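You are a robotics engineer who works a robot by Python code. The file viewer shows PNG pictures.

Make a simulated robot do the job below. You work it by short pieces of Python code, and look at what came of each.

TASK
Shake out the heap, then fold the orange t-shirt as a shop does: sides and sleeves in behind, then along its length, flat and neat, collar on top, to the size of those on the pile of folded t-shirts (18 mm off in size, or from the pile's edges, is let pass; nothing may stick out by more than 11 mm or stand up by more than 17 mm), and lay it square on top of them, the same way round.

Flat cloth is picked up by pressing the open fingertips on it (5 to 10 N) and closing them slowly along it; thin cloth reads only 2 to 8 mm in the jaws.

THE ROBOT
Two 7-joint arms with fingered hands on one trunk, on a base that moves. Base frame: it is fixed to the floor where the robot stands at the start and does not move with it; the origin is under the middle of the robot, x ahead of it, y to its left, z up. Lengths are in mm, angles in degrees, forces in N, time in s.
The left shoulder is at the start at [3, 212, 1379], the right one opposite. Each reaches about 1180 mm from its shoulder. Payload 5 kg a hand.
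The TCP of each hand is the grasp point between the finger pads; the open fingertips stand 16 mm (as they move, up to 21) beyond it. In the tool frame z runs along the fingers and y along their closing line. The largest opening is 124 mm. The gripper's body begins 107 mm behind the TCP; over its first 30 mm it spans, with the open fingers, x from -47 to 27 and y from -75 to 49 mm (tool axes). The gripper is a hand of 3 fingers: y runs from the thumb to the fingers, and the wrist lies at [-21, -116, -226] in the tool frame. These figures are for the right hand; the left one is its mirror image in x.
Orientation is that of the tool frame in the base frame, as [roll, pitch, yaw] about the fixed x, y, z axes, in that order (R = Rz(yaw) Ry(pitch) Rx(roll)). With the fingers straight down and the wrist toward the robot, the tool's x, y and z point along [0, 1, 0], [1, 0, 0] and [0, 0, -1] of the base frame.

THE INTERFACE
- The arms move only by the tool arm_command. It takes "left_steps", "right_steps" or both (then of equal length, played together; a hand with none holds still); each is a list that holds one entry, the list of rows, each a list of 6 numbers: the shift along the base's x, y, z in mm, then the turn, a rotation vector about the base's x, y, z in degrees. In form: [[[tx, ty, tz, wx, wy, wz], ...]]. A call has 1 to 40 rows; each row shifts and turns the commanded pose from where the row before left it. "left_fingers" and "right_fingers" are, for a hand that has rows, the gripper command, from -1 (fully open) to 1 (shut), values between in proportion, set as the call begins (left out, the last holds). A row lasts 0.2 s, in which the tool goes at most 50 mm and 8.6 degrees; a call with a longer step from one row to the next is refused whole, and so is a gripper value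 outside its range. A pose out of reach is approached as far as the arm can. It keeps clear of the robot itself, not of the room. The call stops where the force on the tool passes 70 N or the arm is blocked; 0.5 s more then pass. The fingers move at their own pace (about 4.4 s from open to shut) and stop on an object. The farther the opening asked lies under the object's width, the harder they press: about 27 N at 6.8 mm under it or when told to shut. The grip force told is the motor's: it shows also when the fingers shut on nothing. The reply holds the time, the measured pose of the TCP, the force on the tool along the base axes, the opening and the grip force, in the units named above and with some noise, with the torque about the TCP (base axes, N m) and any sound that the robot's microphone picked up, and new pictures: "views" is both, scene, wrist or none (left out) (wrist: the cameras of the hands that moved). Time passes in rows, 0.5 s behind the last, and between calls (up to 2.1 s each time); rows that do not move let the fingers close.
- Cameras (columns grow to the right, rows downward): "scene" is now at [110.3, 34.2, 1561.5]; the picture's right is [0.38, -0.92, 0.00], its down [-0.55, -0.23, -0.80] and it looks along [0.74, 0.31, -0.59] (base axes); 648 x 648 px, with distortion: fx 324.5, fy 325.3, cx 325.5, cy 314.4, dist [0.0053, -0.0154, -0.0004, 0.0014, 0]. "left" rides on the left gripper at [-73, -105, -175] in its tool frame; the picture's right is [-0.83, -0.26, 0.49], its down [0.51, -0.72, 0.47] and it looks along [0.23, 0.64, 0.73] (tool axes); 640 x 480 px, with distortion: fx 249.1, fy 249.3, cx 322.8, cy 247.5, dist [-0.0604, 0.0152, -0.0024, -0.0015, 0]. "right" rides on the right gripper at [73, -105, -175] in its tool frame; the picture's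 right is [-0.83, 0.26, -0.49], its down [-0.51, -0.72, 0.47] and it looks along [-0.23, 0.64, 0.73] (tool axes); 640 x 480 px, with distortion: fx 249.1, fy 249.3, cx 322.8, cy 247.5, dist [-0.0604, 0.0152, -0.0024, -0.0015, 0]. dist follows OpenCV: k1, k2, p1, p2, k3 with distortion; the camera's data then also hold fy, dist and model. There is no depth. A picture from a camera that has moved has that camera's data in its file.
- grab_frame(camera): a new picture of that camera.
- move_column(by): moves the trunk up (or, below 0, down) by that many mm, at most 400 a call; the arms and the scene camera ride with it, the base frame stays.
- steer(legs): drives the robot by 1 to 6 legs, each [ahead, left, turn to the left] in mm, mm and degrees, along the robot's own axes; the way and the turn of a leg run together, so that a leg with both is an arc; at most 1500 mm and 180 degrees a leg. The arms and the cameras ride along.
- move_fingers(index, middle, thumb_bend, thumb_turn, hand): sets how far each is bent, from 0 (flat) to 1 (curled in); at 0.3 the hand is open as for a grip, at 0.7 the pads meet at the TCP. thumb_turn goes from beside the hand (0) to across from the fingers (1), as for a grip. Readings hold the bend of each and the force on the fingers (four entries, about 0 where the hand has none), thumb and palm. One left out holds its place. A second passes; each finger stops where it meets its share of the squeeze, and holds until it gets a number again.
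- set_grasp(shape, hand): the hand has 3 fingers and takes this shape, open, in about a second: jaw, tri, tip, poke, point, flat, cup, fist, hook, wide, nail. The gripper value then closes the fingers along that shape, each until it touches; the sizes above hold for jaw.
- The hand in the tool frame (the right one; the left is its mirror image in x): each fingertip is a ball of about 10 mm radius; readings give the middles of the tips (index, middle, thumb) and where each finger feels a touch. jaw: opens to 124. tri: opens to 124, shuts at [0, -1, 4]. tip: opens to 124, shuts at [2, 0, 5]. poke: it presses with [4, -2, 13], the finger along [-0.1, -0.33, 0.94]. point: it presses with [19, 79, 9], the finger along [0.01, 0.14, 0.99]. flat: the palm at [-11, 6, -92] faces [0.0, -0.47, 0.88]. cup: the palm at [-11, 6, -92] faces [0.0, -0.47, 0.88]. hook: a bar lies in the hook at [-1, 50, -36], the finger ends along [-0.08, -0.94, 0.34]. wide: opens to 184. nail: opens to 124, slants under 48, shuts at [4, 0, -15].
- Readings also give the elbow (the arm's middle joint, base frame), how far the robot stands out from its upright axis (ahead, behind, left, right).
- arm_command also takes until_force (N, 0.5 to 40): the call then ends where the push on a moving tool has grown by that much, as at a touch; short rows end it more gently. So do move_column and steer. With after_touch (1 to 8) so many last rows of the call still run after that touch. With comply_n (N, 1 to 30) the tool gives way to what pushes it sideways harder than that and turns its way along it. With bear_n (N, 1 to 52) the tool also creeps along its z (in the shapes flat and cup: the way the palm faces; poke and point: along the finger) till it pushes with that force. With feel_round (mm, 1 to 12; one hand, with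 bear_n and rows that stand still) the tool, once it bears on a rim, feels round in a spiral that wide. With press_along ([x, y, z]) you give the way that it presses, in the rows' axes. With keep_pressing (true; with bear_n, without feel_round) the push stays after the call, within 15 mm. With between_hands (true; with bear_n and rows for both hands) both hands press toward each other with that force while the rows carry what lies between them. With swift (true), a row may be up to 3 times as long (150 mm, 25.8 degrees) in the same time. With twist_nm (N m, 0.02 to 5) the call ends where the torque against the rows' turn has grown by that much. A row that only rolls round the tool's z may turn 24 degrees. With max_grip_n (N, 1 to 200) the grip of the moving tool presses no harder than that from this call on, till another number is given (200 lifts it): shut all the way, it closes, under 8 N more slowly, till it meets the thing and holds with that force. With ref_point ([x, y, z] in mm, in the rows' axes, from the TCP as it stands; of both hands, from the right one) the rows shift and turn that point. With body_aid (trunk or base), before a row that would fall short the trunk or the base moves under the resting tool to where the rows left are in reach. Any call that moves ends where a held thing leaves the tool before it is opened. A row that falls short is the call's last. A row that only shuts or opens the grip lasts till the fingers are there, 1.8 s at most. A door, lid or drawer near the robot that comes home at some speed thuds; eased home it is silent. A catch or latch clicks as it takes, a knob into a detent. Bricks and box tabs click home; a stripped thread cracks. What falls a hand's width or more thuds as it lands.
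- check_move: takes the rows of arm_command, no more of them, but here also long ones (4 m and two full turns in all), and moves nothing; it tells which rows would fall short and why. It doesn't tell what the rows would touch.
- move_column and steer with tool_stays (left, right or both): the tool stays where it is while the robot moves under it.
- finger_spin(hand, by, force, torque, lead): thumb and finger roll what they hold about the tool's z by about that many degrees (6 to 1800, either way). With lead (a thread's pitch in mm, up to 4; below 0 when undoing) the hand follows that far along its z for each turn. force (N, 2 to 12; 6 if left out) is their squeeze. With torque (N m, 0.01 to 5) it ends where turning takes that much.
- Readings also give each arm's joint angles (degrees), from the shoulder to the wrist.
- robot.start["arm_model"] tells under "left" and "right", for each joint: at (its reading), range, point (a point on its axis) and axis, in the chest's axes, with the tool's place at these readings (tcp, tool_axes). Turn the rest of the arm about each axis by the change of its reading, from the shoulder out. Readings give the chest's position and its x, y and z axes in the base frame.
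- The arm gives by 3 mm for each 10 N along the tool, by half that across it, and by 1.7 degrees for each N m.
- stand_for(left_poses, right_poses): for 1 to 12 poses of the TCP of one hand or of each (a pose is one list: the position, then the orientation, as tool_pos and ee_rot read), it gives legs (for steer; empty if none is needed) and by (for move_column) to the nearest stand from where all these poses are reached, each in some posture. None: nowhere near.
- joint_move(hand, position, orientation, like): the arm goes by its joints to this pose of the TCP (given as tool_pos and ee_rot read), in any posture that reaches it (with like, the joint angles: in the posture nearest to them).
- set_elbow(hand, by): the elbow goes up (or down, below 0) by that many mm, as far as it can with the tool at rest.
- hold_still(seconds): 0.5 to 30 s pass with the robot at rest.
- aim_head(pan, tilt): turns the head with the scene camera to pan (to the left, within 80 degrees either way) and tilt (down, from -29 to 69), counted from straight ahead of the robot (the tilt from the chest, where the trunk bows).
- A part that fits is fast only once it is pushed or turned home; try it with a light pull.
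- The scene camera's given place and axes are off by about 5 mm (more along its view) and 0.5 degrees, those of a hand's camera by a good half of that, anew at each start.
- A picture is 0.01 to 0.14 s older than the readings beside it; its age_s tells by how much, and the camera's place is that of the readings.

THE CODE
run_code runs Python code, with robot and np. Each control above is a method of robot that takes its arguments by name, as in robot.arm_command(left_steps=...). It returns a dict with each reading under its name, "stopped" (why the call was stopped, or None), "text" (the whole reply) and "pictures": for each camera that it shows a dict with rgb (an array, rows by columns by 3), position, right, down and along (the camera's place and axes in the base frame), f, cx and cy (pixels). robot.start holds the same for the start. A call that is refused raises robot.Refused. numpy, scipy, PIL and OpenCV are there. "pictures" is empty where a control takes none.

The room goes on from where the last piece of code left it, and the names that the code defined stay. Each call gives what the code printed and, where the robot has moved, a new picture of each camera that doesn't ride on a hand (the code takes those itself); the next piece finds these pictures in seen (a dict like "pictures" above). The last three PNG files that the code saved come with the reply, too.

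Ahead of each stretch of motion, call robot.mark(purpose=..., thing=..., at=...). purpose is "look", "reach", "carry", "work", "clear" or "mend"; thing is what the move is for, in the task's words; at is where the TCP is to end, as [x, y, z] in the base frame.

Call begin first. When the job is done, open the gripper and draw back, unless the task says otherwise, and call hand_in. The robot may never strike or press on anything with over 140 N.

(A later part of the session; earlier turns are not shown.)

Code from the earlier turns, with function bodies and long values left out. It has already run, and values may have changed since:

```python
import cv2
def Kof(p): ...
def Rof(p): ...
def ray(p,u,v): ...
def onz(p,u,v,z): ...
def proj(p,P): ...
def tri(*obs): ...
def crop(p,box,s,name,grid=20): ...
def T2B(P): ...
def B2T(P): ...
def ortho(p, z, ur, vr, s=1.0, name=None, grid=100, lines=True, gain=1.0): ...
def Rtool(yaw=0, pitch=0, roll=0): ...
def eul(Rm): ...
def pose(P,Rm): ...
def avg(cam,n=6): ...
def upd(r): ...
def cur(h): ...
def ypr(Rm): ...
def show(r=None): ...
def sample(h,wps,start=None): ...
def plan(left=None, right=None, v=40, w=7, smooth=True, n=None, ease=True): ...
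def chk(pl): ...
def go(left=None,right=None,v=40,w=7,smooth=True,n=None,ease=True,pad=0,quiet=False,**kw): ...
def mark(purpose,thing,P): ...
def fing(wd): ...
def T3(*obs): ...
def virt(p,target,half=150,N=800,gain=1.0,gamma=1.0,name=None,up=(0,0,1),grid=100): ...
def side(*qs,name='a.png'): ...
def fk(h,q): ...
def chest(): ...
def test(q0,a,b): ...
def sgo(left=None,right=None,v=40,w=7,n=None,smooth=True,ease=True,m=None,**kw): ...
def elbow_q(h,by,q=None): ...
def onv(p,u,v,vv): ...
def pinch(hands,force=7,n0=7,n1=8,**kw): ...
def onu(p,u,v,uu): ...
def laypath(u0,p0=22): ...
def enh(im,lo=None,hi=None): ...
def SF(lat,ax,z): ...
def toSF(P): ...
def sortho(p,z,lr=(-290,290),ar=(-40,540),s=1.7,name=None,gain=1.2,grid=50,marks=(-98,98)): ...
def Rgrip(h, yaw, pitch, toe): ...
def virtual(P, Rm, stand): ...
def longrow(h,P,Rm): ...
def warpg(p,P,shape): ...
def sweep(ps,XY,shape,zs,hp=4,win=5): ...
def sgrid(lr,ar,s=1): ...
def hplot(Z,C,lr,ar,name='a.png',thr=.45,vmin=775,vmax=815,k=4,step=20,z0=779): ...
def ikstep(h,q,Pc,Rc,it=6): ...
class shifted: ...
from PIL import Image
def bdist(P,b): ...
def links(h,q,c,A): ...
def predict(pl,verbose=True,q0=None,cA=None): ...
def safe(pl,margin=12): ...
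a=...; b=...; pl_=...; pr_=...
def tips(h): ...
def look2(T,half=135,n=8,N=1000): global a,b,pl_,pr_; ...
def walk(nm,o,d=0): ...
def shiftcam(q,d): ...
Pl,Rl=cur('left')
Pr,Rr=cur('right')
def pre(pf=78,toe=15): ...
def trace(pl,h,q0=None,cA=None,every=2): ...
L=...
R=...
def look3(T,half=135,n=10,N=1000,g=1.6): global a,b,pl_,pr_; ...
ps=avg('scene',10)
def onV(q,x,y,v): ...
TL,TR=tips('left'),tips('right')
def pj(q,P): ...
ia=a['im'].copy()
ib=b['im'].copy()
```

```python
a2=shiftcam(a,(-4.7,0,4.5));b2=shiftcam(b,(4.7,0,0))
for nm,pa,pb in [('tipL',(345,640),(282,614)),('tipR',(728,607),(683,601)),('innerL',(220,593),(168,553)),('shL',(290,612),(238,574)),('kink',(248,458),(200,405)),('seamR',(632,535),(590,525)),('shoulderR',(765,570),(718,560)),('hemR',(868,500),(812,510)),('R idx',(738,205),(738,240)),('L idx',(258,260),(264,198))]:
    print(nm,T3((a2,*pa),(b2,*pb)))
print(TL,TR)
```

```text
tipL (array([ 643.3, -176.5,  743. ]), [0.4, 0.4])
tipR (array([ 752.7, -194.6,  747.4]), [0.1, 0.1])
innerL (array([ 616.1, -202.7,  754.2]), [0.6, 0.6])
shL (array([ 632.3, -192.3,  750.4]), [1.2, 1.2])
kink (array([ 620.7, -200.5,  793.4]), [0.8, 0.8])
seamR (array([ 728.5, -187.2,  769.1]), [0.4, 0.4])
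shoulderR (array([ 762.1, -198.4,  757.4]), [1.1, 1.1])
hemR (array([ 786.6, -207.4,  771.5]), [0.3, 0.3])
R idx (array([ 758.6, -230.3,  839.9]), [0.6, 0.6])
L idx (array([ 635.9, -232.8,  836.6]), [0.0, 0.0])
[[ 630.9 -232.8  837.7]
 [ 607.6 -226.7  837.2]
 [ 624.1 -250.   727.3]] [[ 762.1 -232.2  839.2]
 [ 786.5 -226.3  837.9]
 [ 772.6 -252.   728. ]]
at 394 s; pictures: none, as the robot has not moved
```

```python
r=sgo(left=[((628,-158,783),None)],right=[((767,-170,783),None)],v=20,m=('reach','collar end of the folded orange t-shirt',(628,-176,792)),quiet=True)
L=[((628,-158,795),None),((628,-166,800),None),((628,-170,810),None),((628,-170,818),None)]
R=[((767,-170,795),None),((767,-169,800),None),((767,-168.5,810),None),((767,-168.5,818),None)]
if r is not None: r=sgo(left=L,right=R,v=5,ease=False,until_force=4)
print(tips('left'),tips('right'))
look3((697,-180,780),half=140)
ps=avg('scene',10)
c=virt(ps,(700,-160,790),half=140,N=900,gain=1.6,gamma=.85,name='c.png',grid=100)
```

```text
left clear (57, 'table', 10) err 0.0 elbow [ 284. -740.  673.] q [  52.   23.  -39.  100. -104.  -31.  127.]
right clear (69, 'table', 10) err 0.0 elbow [1082. -772.  674.] q [  45.   28.  -29.  105. -107.  -28.  132.]
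left clear (57, 'table', 10) err 0.0 elbow [ 289. -751.  667.] q [ 51.  22. -36. 106. -97. -27. 119.]
right clear (70, 'table', 10) err 0.0 elbow [1072. -771.  669.] q [  45.   26.  -26.  108. -101.  -23.  125.]
stopped: None
left P [ 628.1 -170.   817.9] ypr [ 92.4  80.  -17.6] F [1.3 0.3 0.7] w 91.4 g 0.0 elbow [ 289. -750.  667.] q [ 51.  22. -36. 106. -97. -27. 119.]
right P [ 767.7 -168.3  818.4] ypr [91.  79.8 13.7] F [-0.3 -0.6 -0.4] w 92.7 g 0.0 elbow [1071. -773.  668.] q [  45.   26.  -26.  108. -101.  -23.  124.]
t 398.0 base [ 670. -987.] 91.8 out [840.0, 300.0, 460.0, 500.0] chest [ 667. -901. 1106.]
[[ 636.9 -157.9  871.8]
 [ 613.5 -151.8  871.3]
 [ 630.2 -175.3  761.4]] [[ 757.4 -155.4  873.2]
 [ 781.7 -149.6  871.9]
 [ 767.9 -175.6  762. ]]
at 398 s; pictures: scene, a.png, b.png, c.png
```

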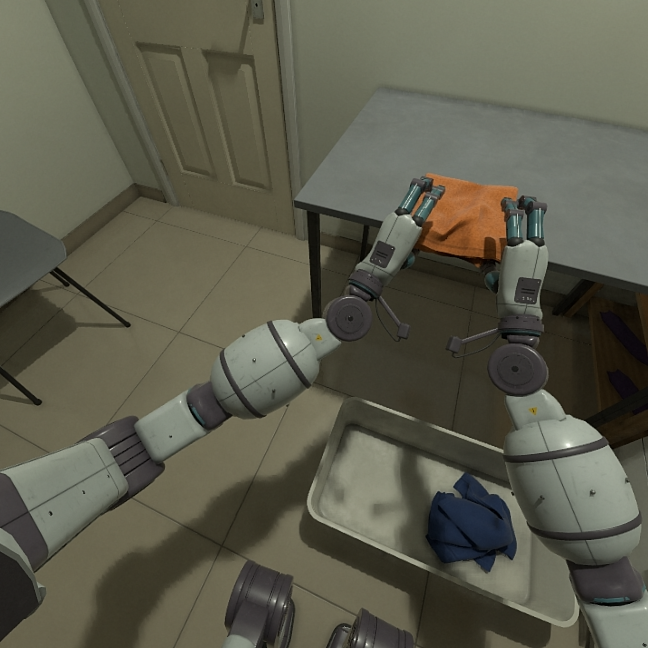

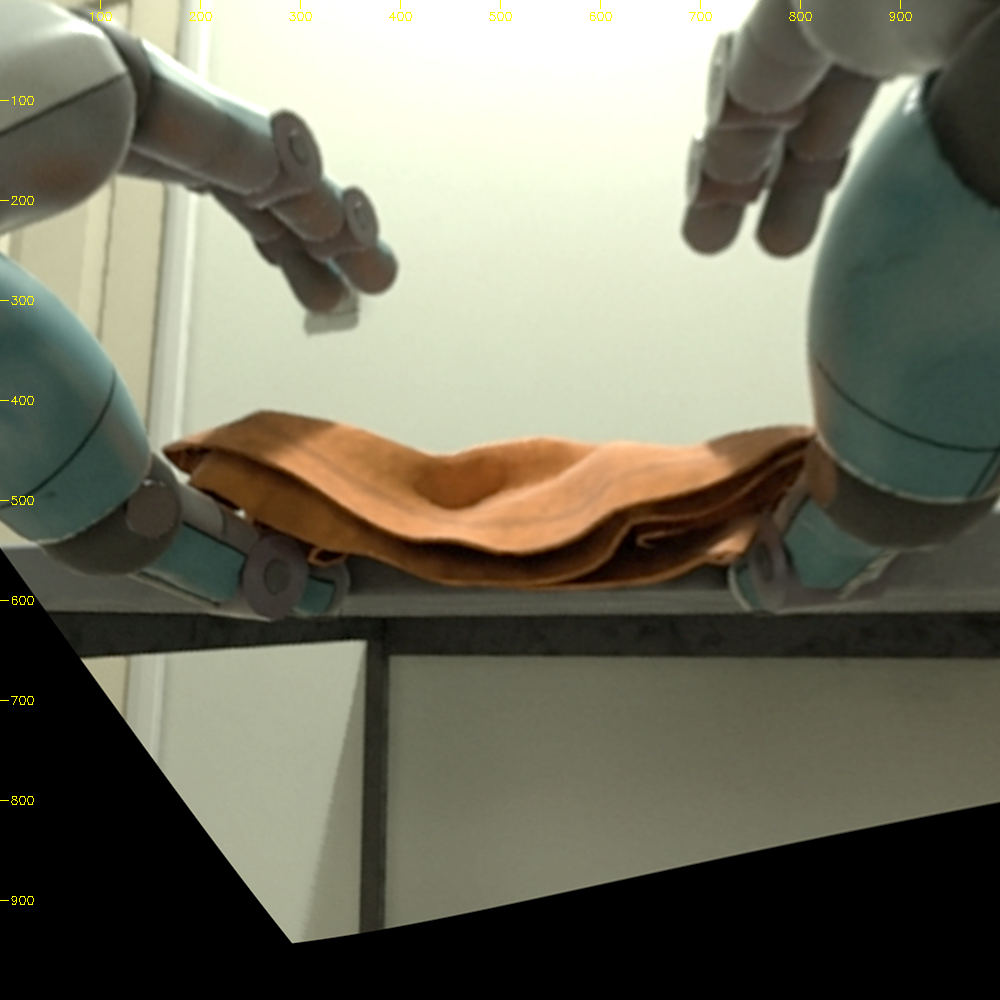

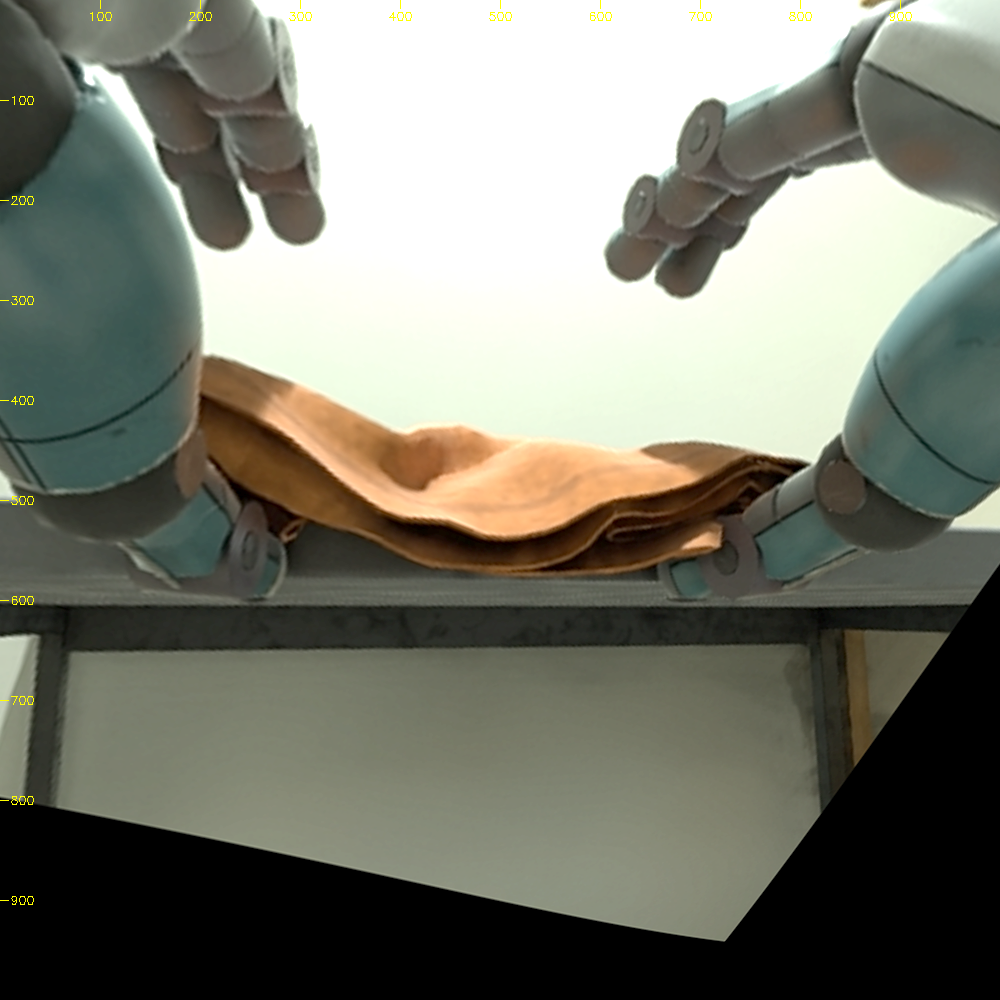

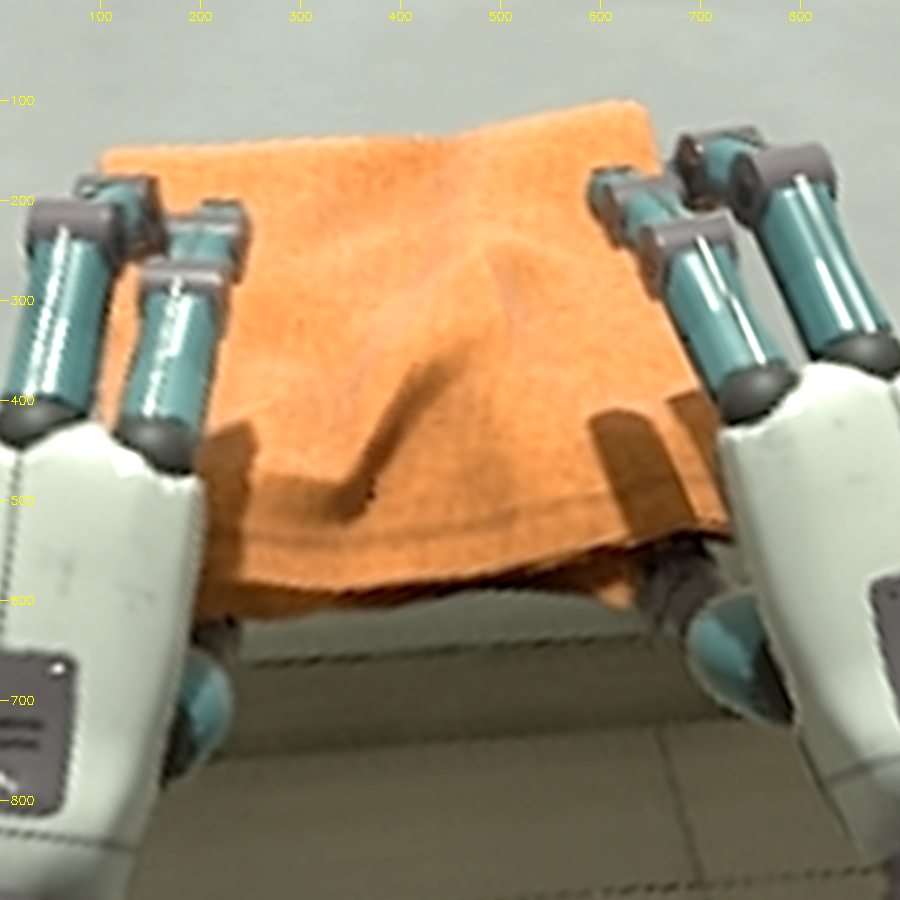

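```python
pr_=avg('right',24); pl_=avg('left',24)
a=virt(pr_,(640,-185,778),half=55,N=900,gain=2.0,gamma=.7,name='a.png',grid=100)
b=virt(pl_,(645,-185,778),half=55,N=900,gain=2.0,gamma=.7,name='b.png',grid=100)
c=virt(pl_,(750,-185,778),half=55,N=900,gain=2.0,gamma=.7,name='c.png',grid=100)
```

```text
at 398 s; pictures: a.png, b.png, c.png
```

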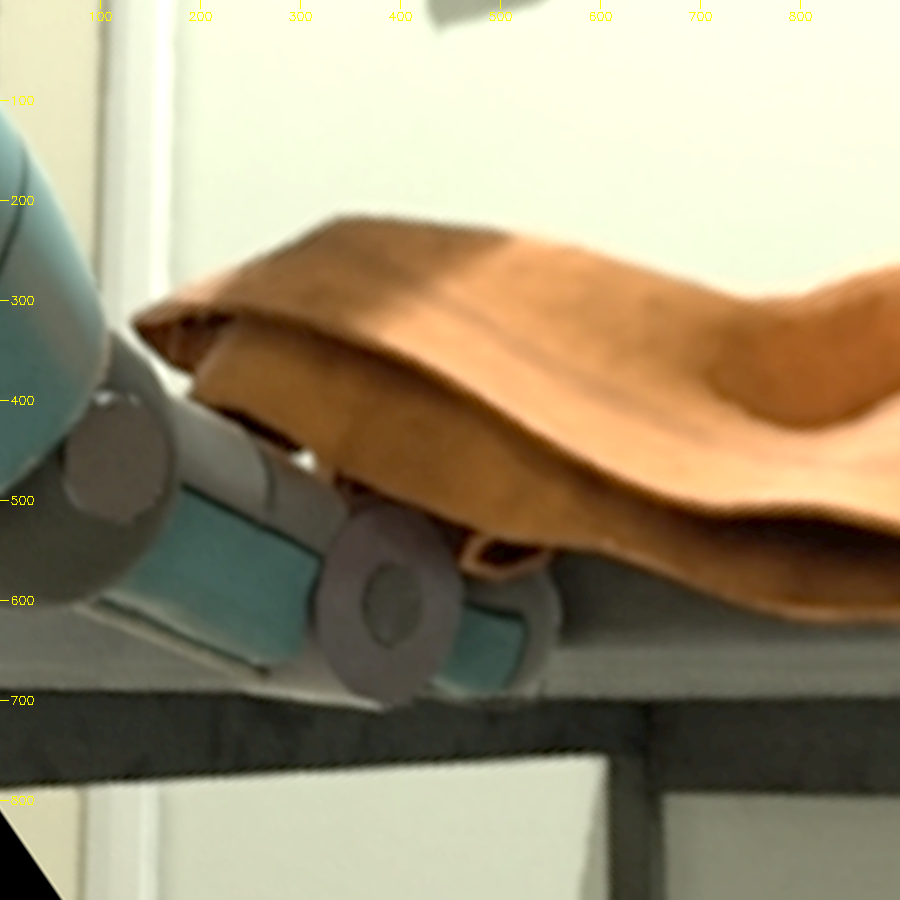

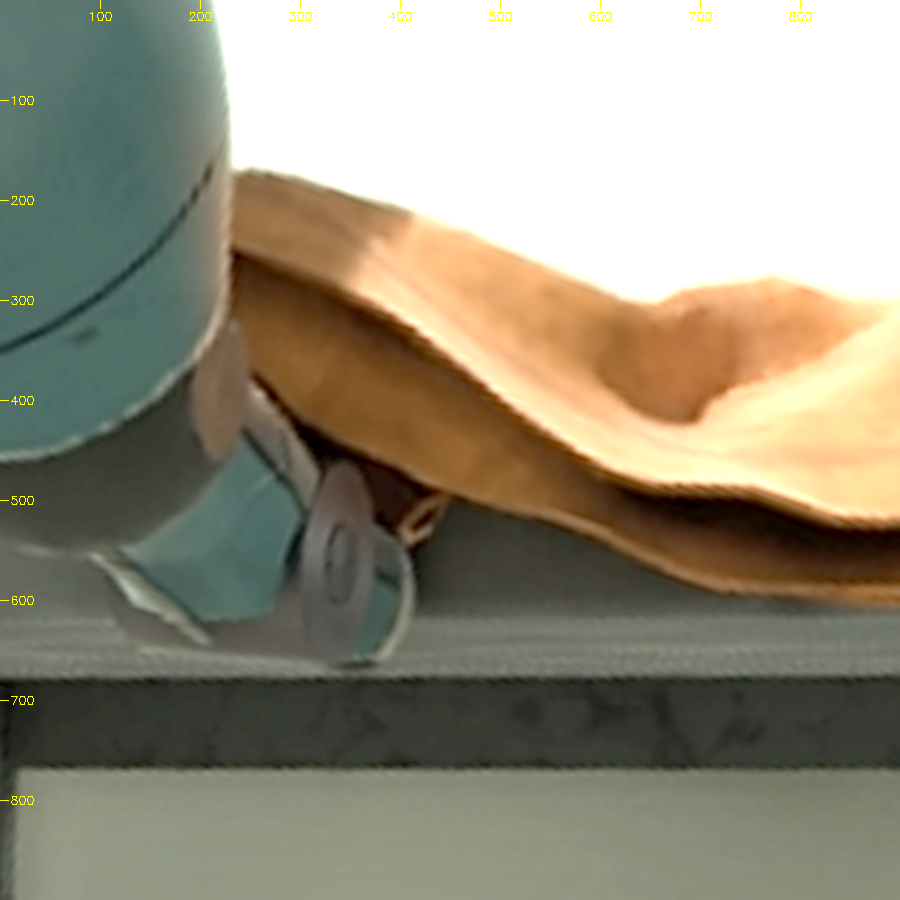

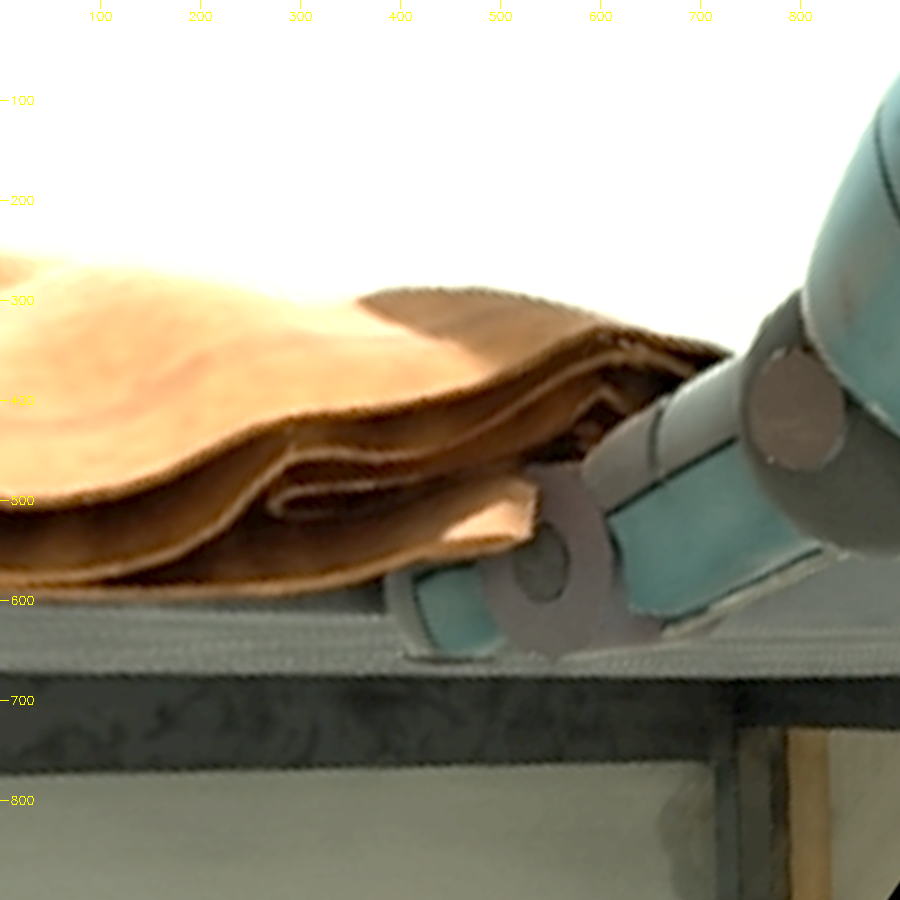

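```python
a2=shiftcam(a,(-4.7,0,4.5));b2=shiftcam(b,(4.7,0,0))
print('tipL',T3((a2,485,575),(b2,408,540)),T3((a2,550,552),(b2,445,497)))
print('knuckle',T3((a2,390,603),(b2,338,565)))
print('mcp',T3((a2,115,462),(b2,215,395)))
d=virt(pr_,(750,-185,778),half=55,N=900,gain=2.0,gamma=.7,name='c.png',grid=100)
e=virt(ps,(700,-190,780),half=120,N=900,gain=1.8,gamma=.8,name='b.png',grid=100)
print(tips('left'))
```

```text
tipL (array([ 645.4, -195.1,  766.1]), [0.1, 0.1]) (array([ 649.3, -186.7,  770.6]), [1.3, 1.3])
knuckle (array([ 638.4, -204.5,  762.5]), [0.3, 0.3])
mcp (array([ 632.5, -244.7,  773.6]), [0.4, 0.4])
[[ 636.9 -157.9  871.8]
 [ 613.5 -151.8  871.3]
 [ 630.2 -175.3  761.4]]
at 398 s; pictures: c.png, b.png
```

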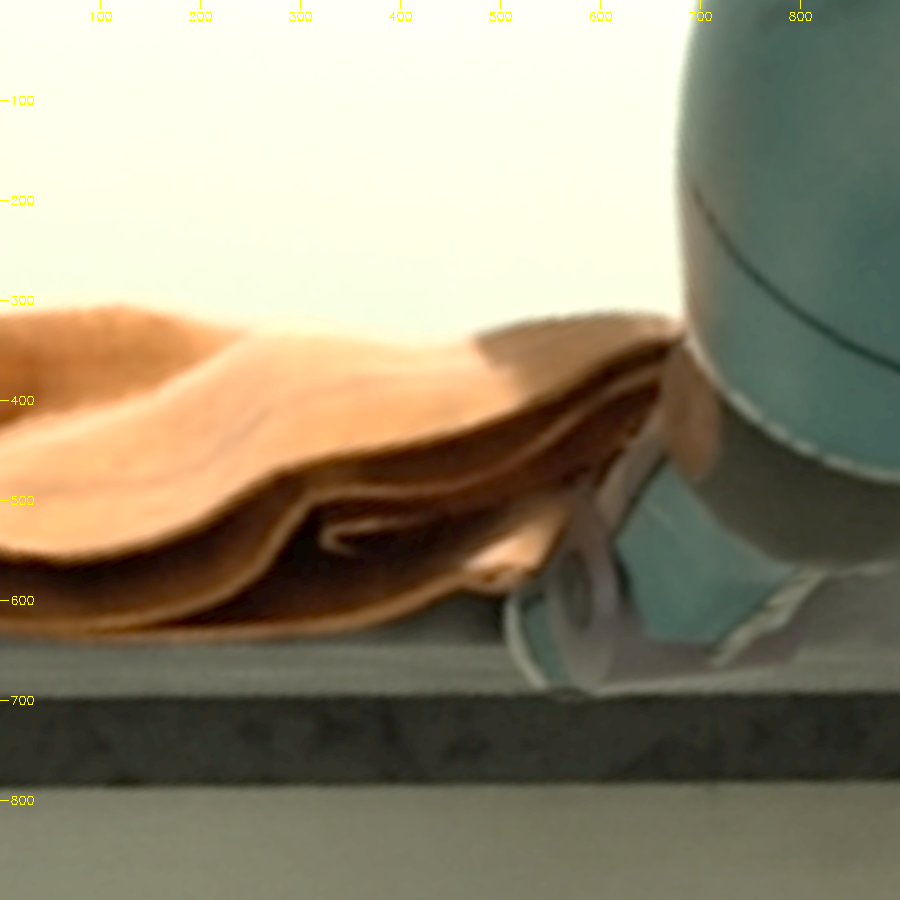

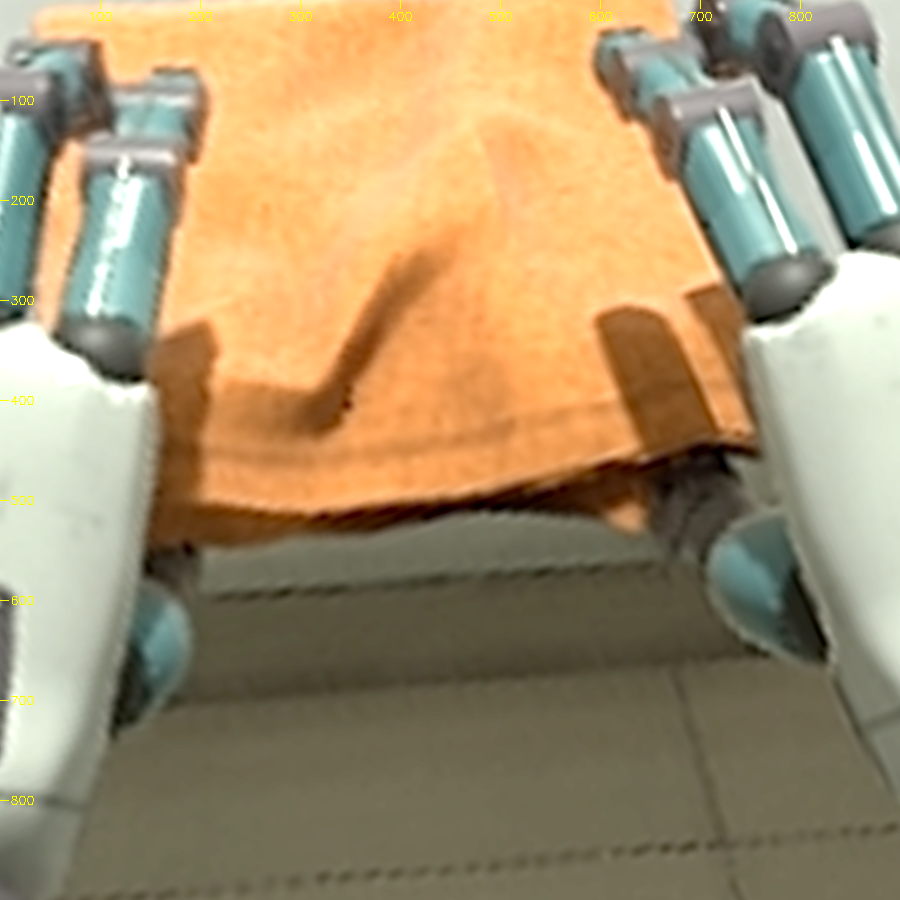

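```python
RL=Rgrip('left',90,86,15);RR=Rgrip('right',90,86,15)
pl=plan(left=[((628,-178.5,788),RL)],right=[((767.5,-178,788),RR)],n=11,ease=False)
print(safe(pl))
mark('reach','collar end of the folded orange t-shirt',(628,-178,788))
r=go(left=[((628,-178.5,788),RL)],right=[((767.5,-178,788),RR)],n=11,ease=False,pad=7,left_fingers=1,right_fingers=1,max_grip_n=12)
print(tips('left'),tips('right'))
look3((697,-180,785),half=140)
ps=avg('scene',10)
c=virt(ps,(700,-160,790),half=140,N=900,gain=1.6,gamma=.85,name='c.png',grid=100)
```

```text
left clear (76, 'table', 10) err 0.0 elbow [ 267. -741.  679.] q [  53.   25.  -43.  100. -111.  -38.  133.]
right clear (74, 'table', 10) err 0.0 elbow [1101. -760.  686.] q [  47.   31.  -34.  103. -115.  -36.  140.]
True
stopped: None
left P [ 627.9 -179.   789.7] ypr [ 86.8  86.  -11.6] F [ 1.1 -0.4  3.8] w 0.0 g 12.6 elbow [ 269. -741.  679.] q [  53.   25.  -43.  100. -111.  -38.  132.]
right P [ 767.2 -178.   788.8] ypr [87.6 86.  17.5] F [ 0.1 -0.4  3. ] w 0.0 g 11.3 elbow [1101. -759.  687.] q [  47.   31.  -34.  103. -114.  -36.  140.]
t 402.1 base [ 670. -987.] 91.8 out [830.0, 300.0, 490.0, 530.0] chest [ 667. -902. 1106.]
[[ 638.8 -174.4  795.7]
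 [ 615.3 -167.8  794.8]
 [ 629.4 -175.3  771.7]] [[ 757.2 -175.4  792.8]
 [ 780.4 -167.6  794.8]
 [ 765.1 -174.7  769.9]]
at 402 s; pictures: scene, a.png, b.png, c.png
```

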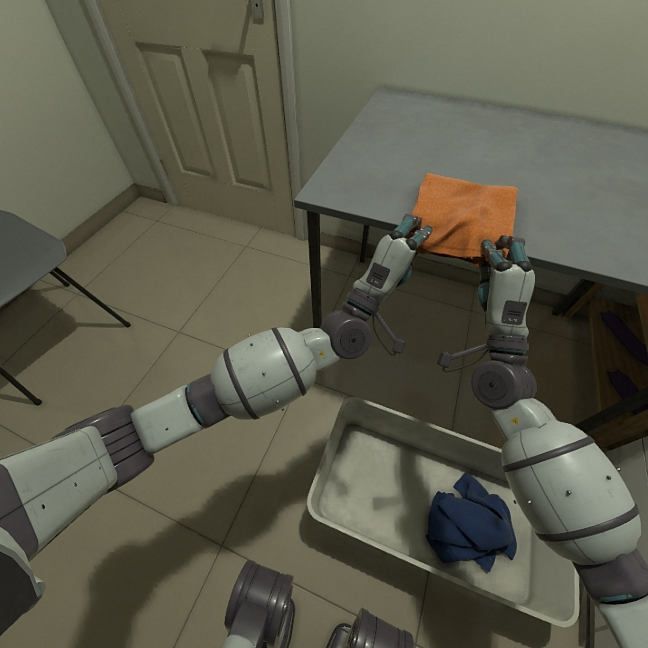

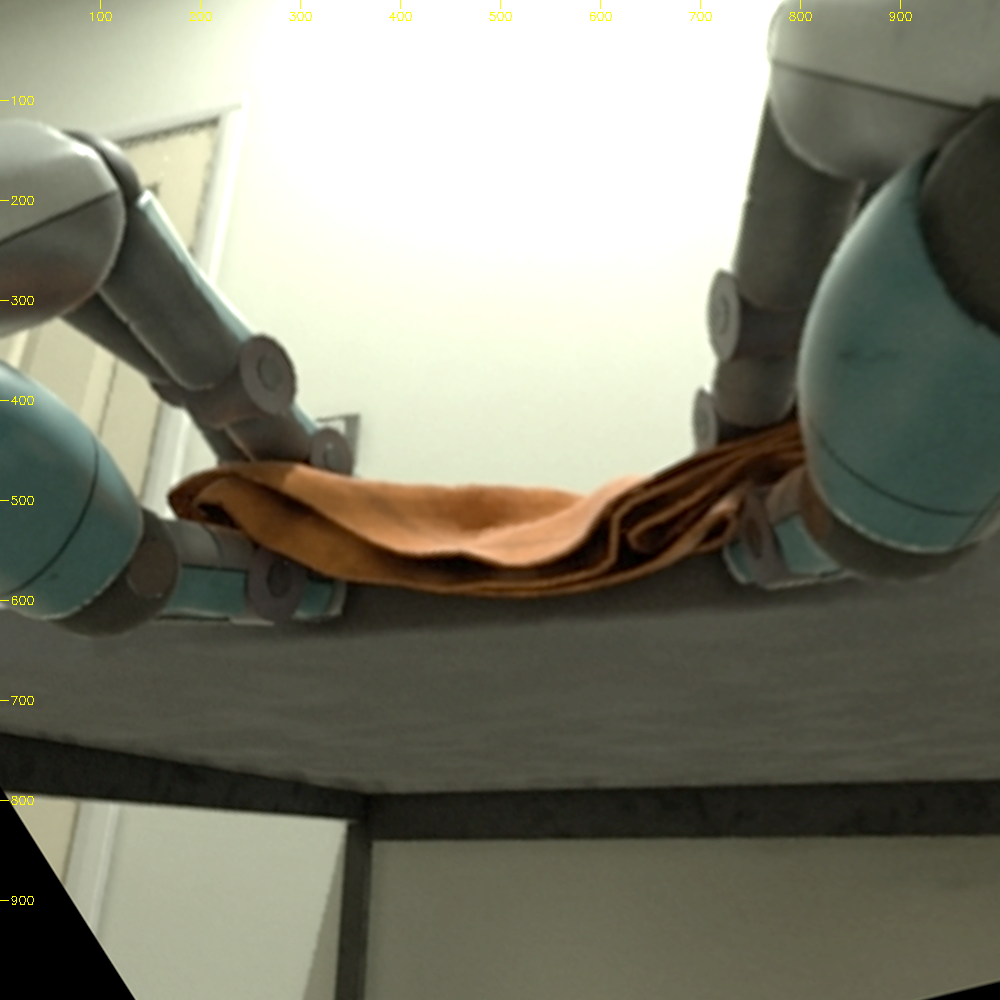

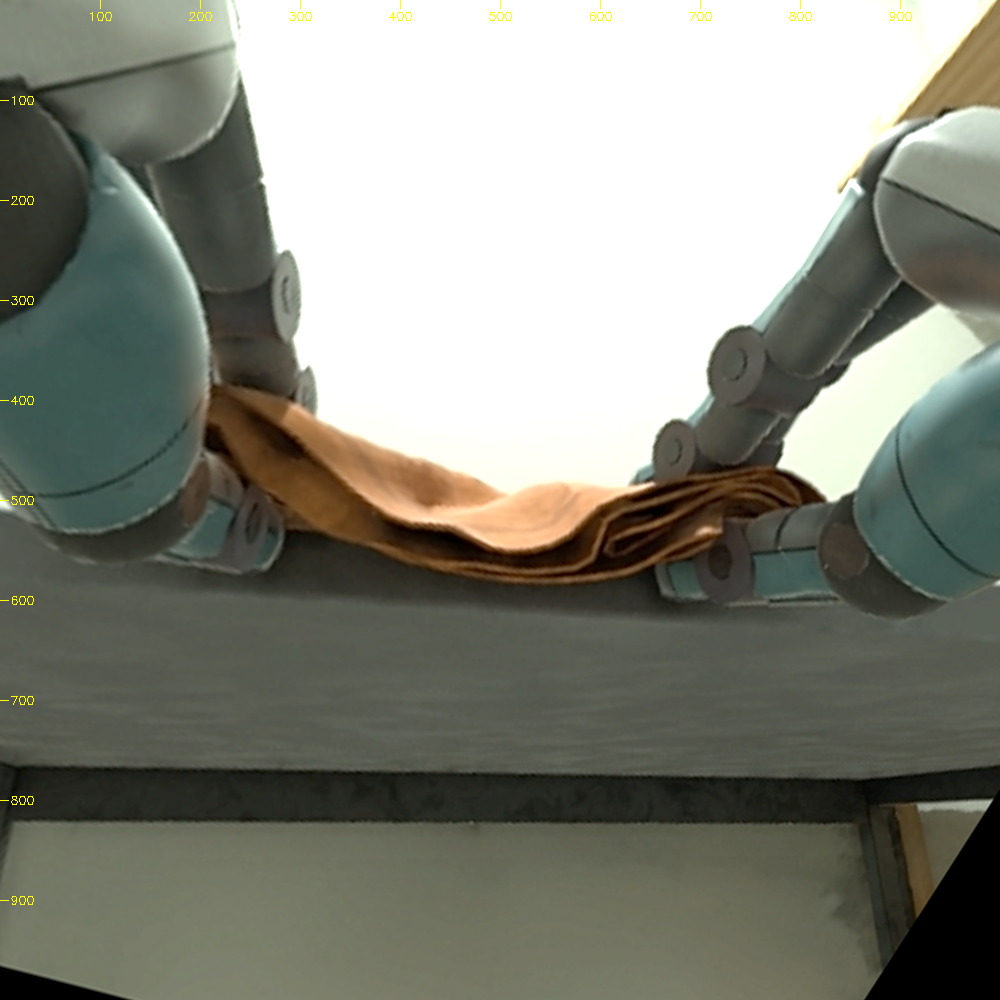

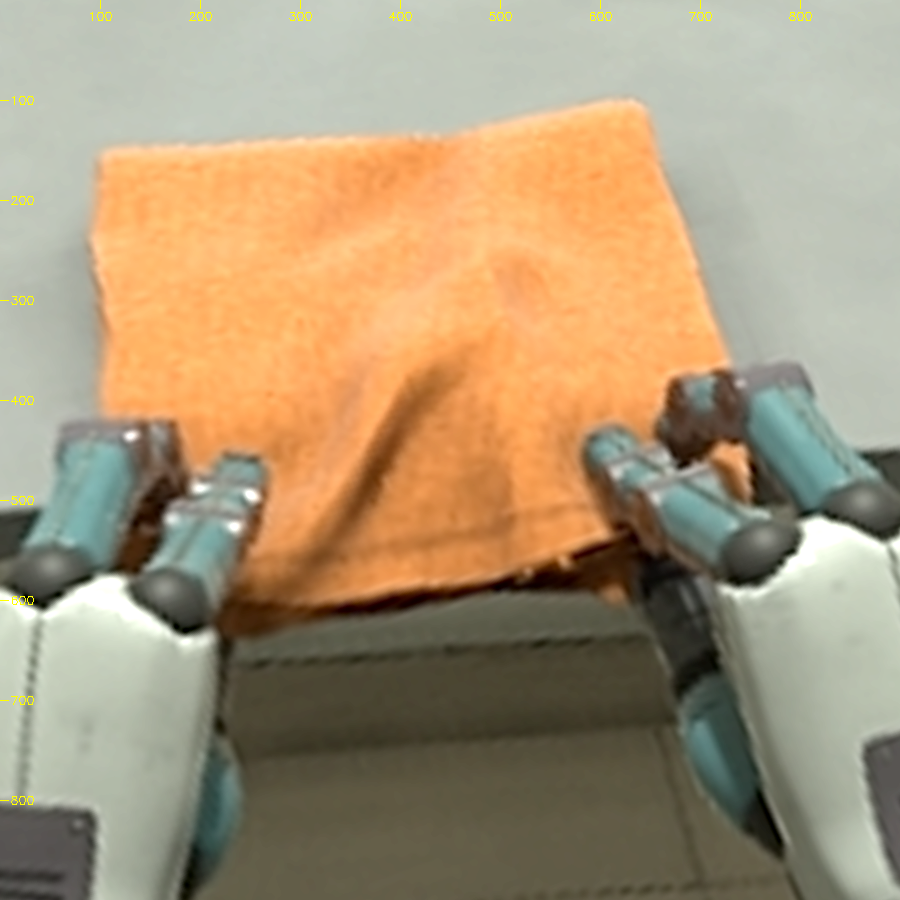

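```python
r=sgo(left=[((627.5,-186,799),None),((627,-205,800),None)],right=[((767.5,-180,799),None),((768,-184,799),None)],v=8,m=('mend','left shoulder of the orange t-shirt',(627,-205,800)))
print(tips('left'),tips('right'))
look3((697,-195,790),half=140)
ps=avg('scene',10)
c=virt(ps,(700,-160,790),half=140,N=900,gain=1.6,gamma=.85,name='c.png',grid=100)
```

```text
left clear (79, 'table', 10) err 0.0 elbow [ 262. -762.  675.] q [  50.   26.  -42.  105. -109.  -37.  129.]
right clear (77, 'table', 10) err 0.0 elbow [1102. -765.  686.] q [  46.   31.  -33.  105. -113.  -35.  138.]
stopped: None
left P [ 627.3 -204.   798.1] ypr [ 87.7  85.8 -12.4] F [1.9 0.6 0.4] w 0.0 g 11.1 elbow [ 263. -762.  675.] q [  50.   26.  -42.  105. -109.  -37.  129.]
right P [ 768.3 -183.   797.1] ypr [88.4 85.8 16.7] F [-0.3 -0.7 -0.1] w 0.0 g 12.1 elbow [1104. -765.  687.] q [  46.   31.  -33.  104. -113.  -35.  138.]
t 403.7 base [ 670. -987.] 91.8 out [820.0, 300.0, 490.0, 530.0] chest [ 667. -901. 1106.]
[[ 637.7 -200.3  803.1]
 [ 613.3 -194.2  802.2]
 [ 628.7 -200.3  780.1]] [[ 758.2 -180.5  801. ]
 [ 782.8 -173.   802. ]
 [ 765.8 -179.2  778.6]]
at 404 s; pictures: scene, a.png, b.png, c.png
```

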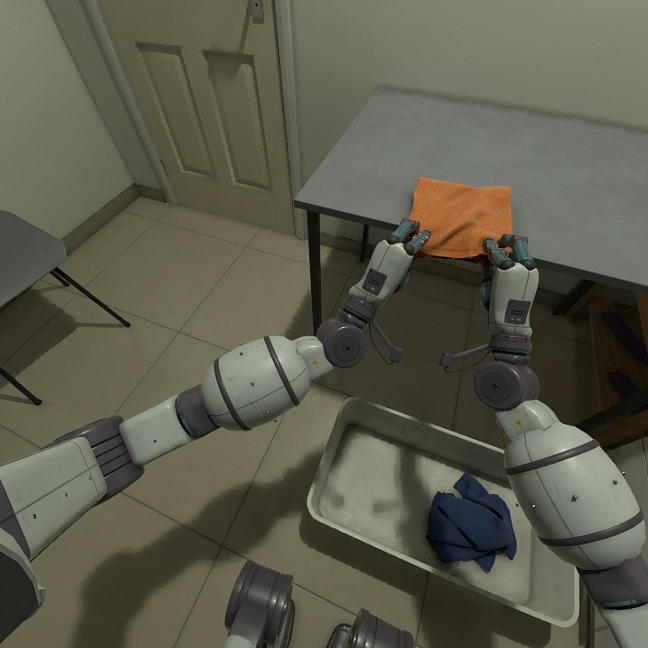

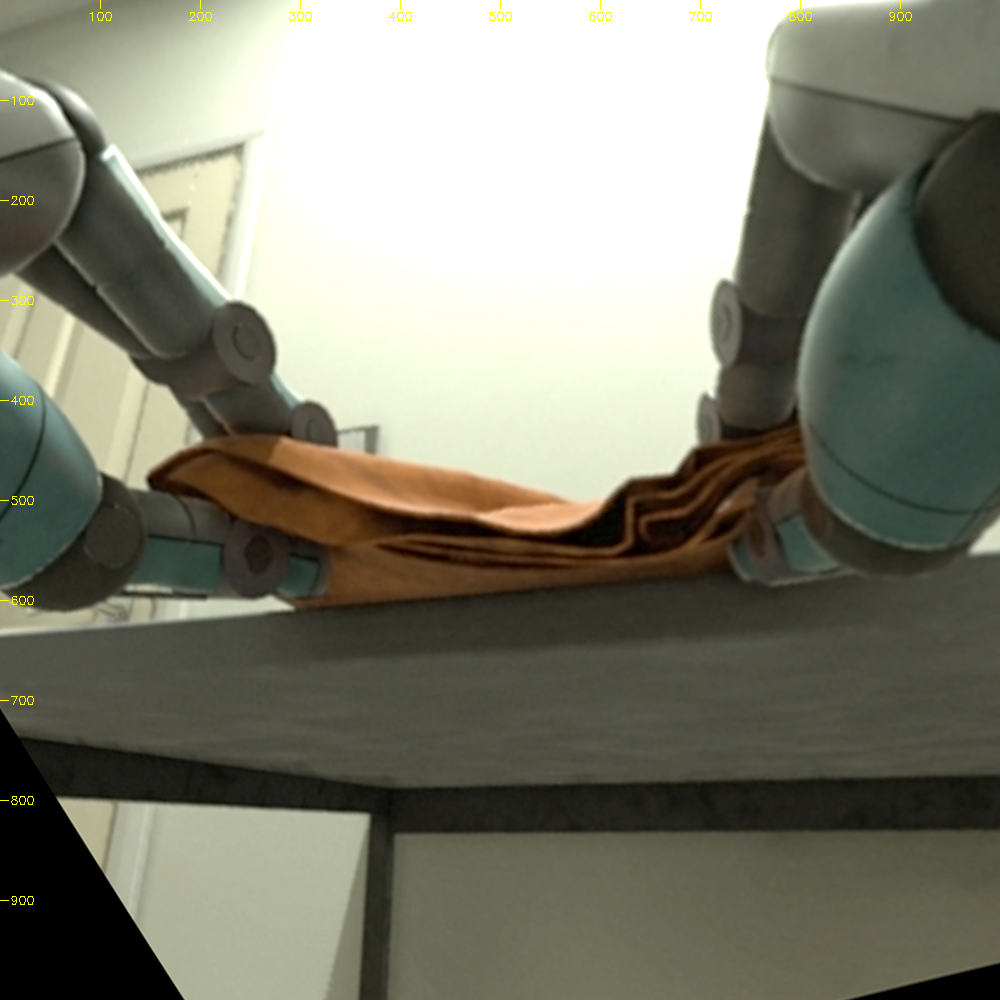

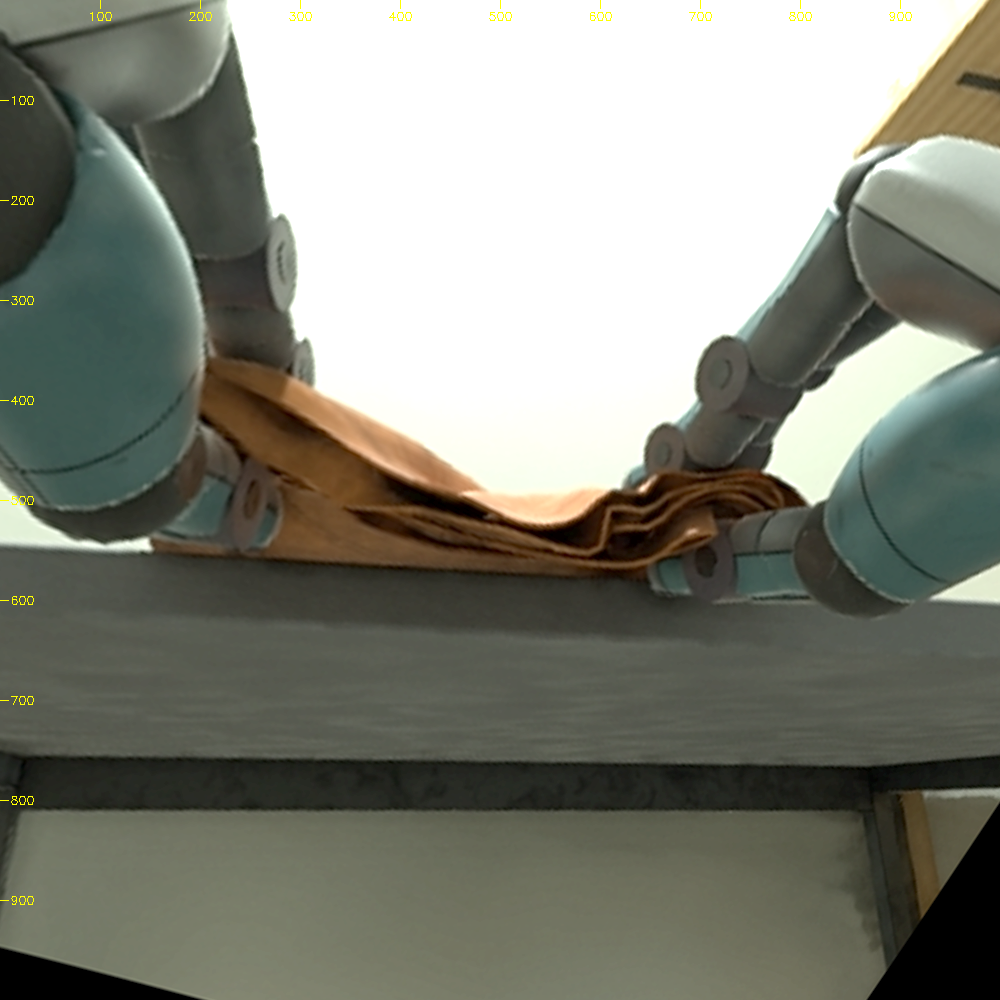

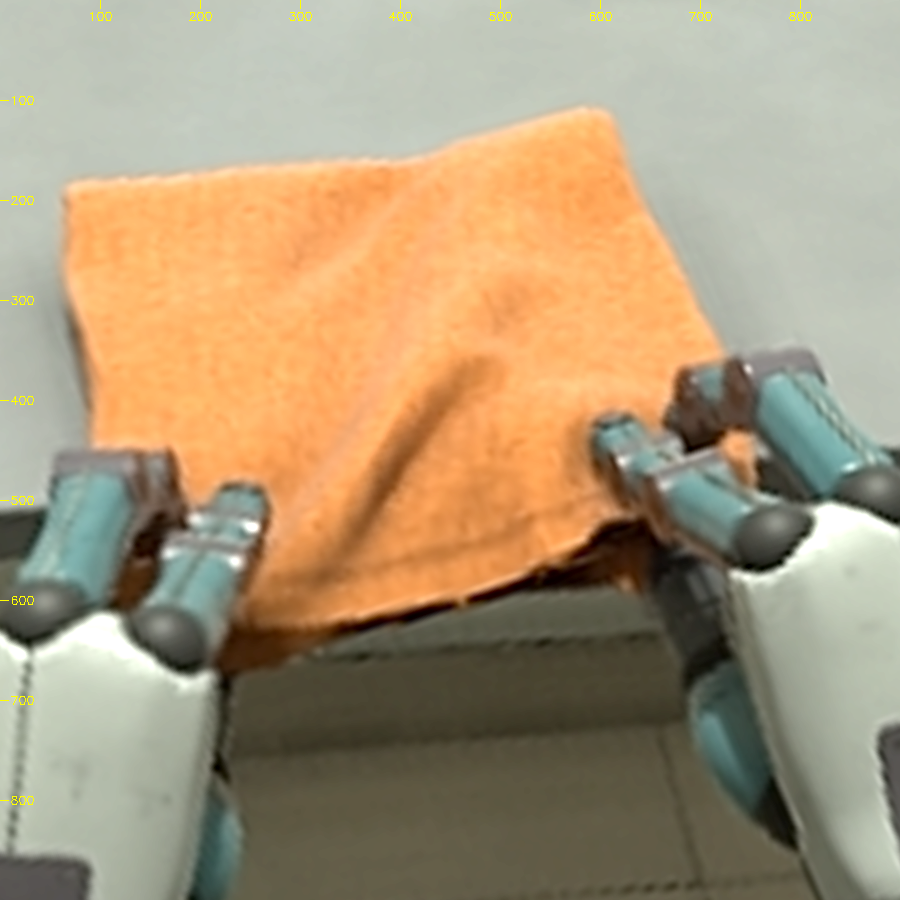

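```python
mark('mend','left hem corner of the orange t-shirt',(617,-229,803))
r=go(left=[((627,-204.5,803),None)],n=4,ease=False,left_fingers=fing(22),quiet=True)
r=sgo(left=[((617,-230,804),None)],v=7)
print(tips('left'))
look3((660,-205,785),half=90,n=14)
ps=avg('scene',10)
c=virt(ps,(680,-180,790),half=120,N=900,gain=1.6,gamma=.85,name='c.png',grid=100)
```

```text
left clear (107, 'table', 10) err 0.0 elbow [ 248. -784.  675.] q [  47.   28.  -41.  109. -108.  -37.  127.]
stopped: None
left P [ 616.9 -229.6  804.2] ypr [ 86.6  85.9 -11.3] F [1.4 0.1 0.6] w 22.0 g 0.1 elbow [ 248. -783.  676.] q [  48.   28.  -41.  109. -108.  -37.  127.]
right P [ 768.3 -182.8  797.2] ypr [88.4 85.8 16.7] F [-0.2 -0.7 -0.1] w 0.0 g 12.2 elbow [1104. -764.  687.] q [  46.   31.  -33.  104. -113.  -35.  138.]
t 406.5 base [ 670. -987.] 91.8 out [820.0, 300.0, 510.0, 530.0] chest [ 667. -901. 1106.]
[[ 625.5 -225.8  823.8]
 [ 603.  -219.6  823.9]
 [ 617.3 -227.8  782.1]]
at 408 s; pictures: scene, a.png, b.png, c.png
```

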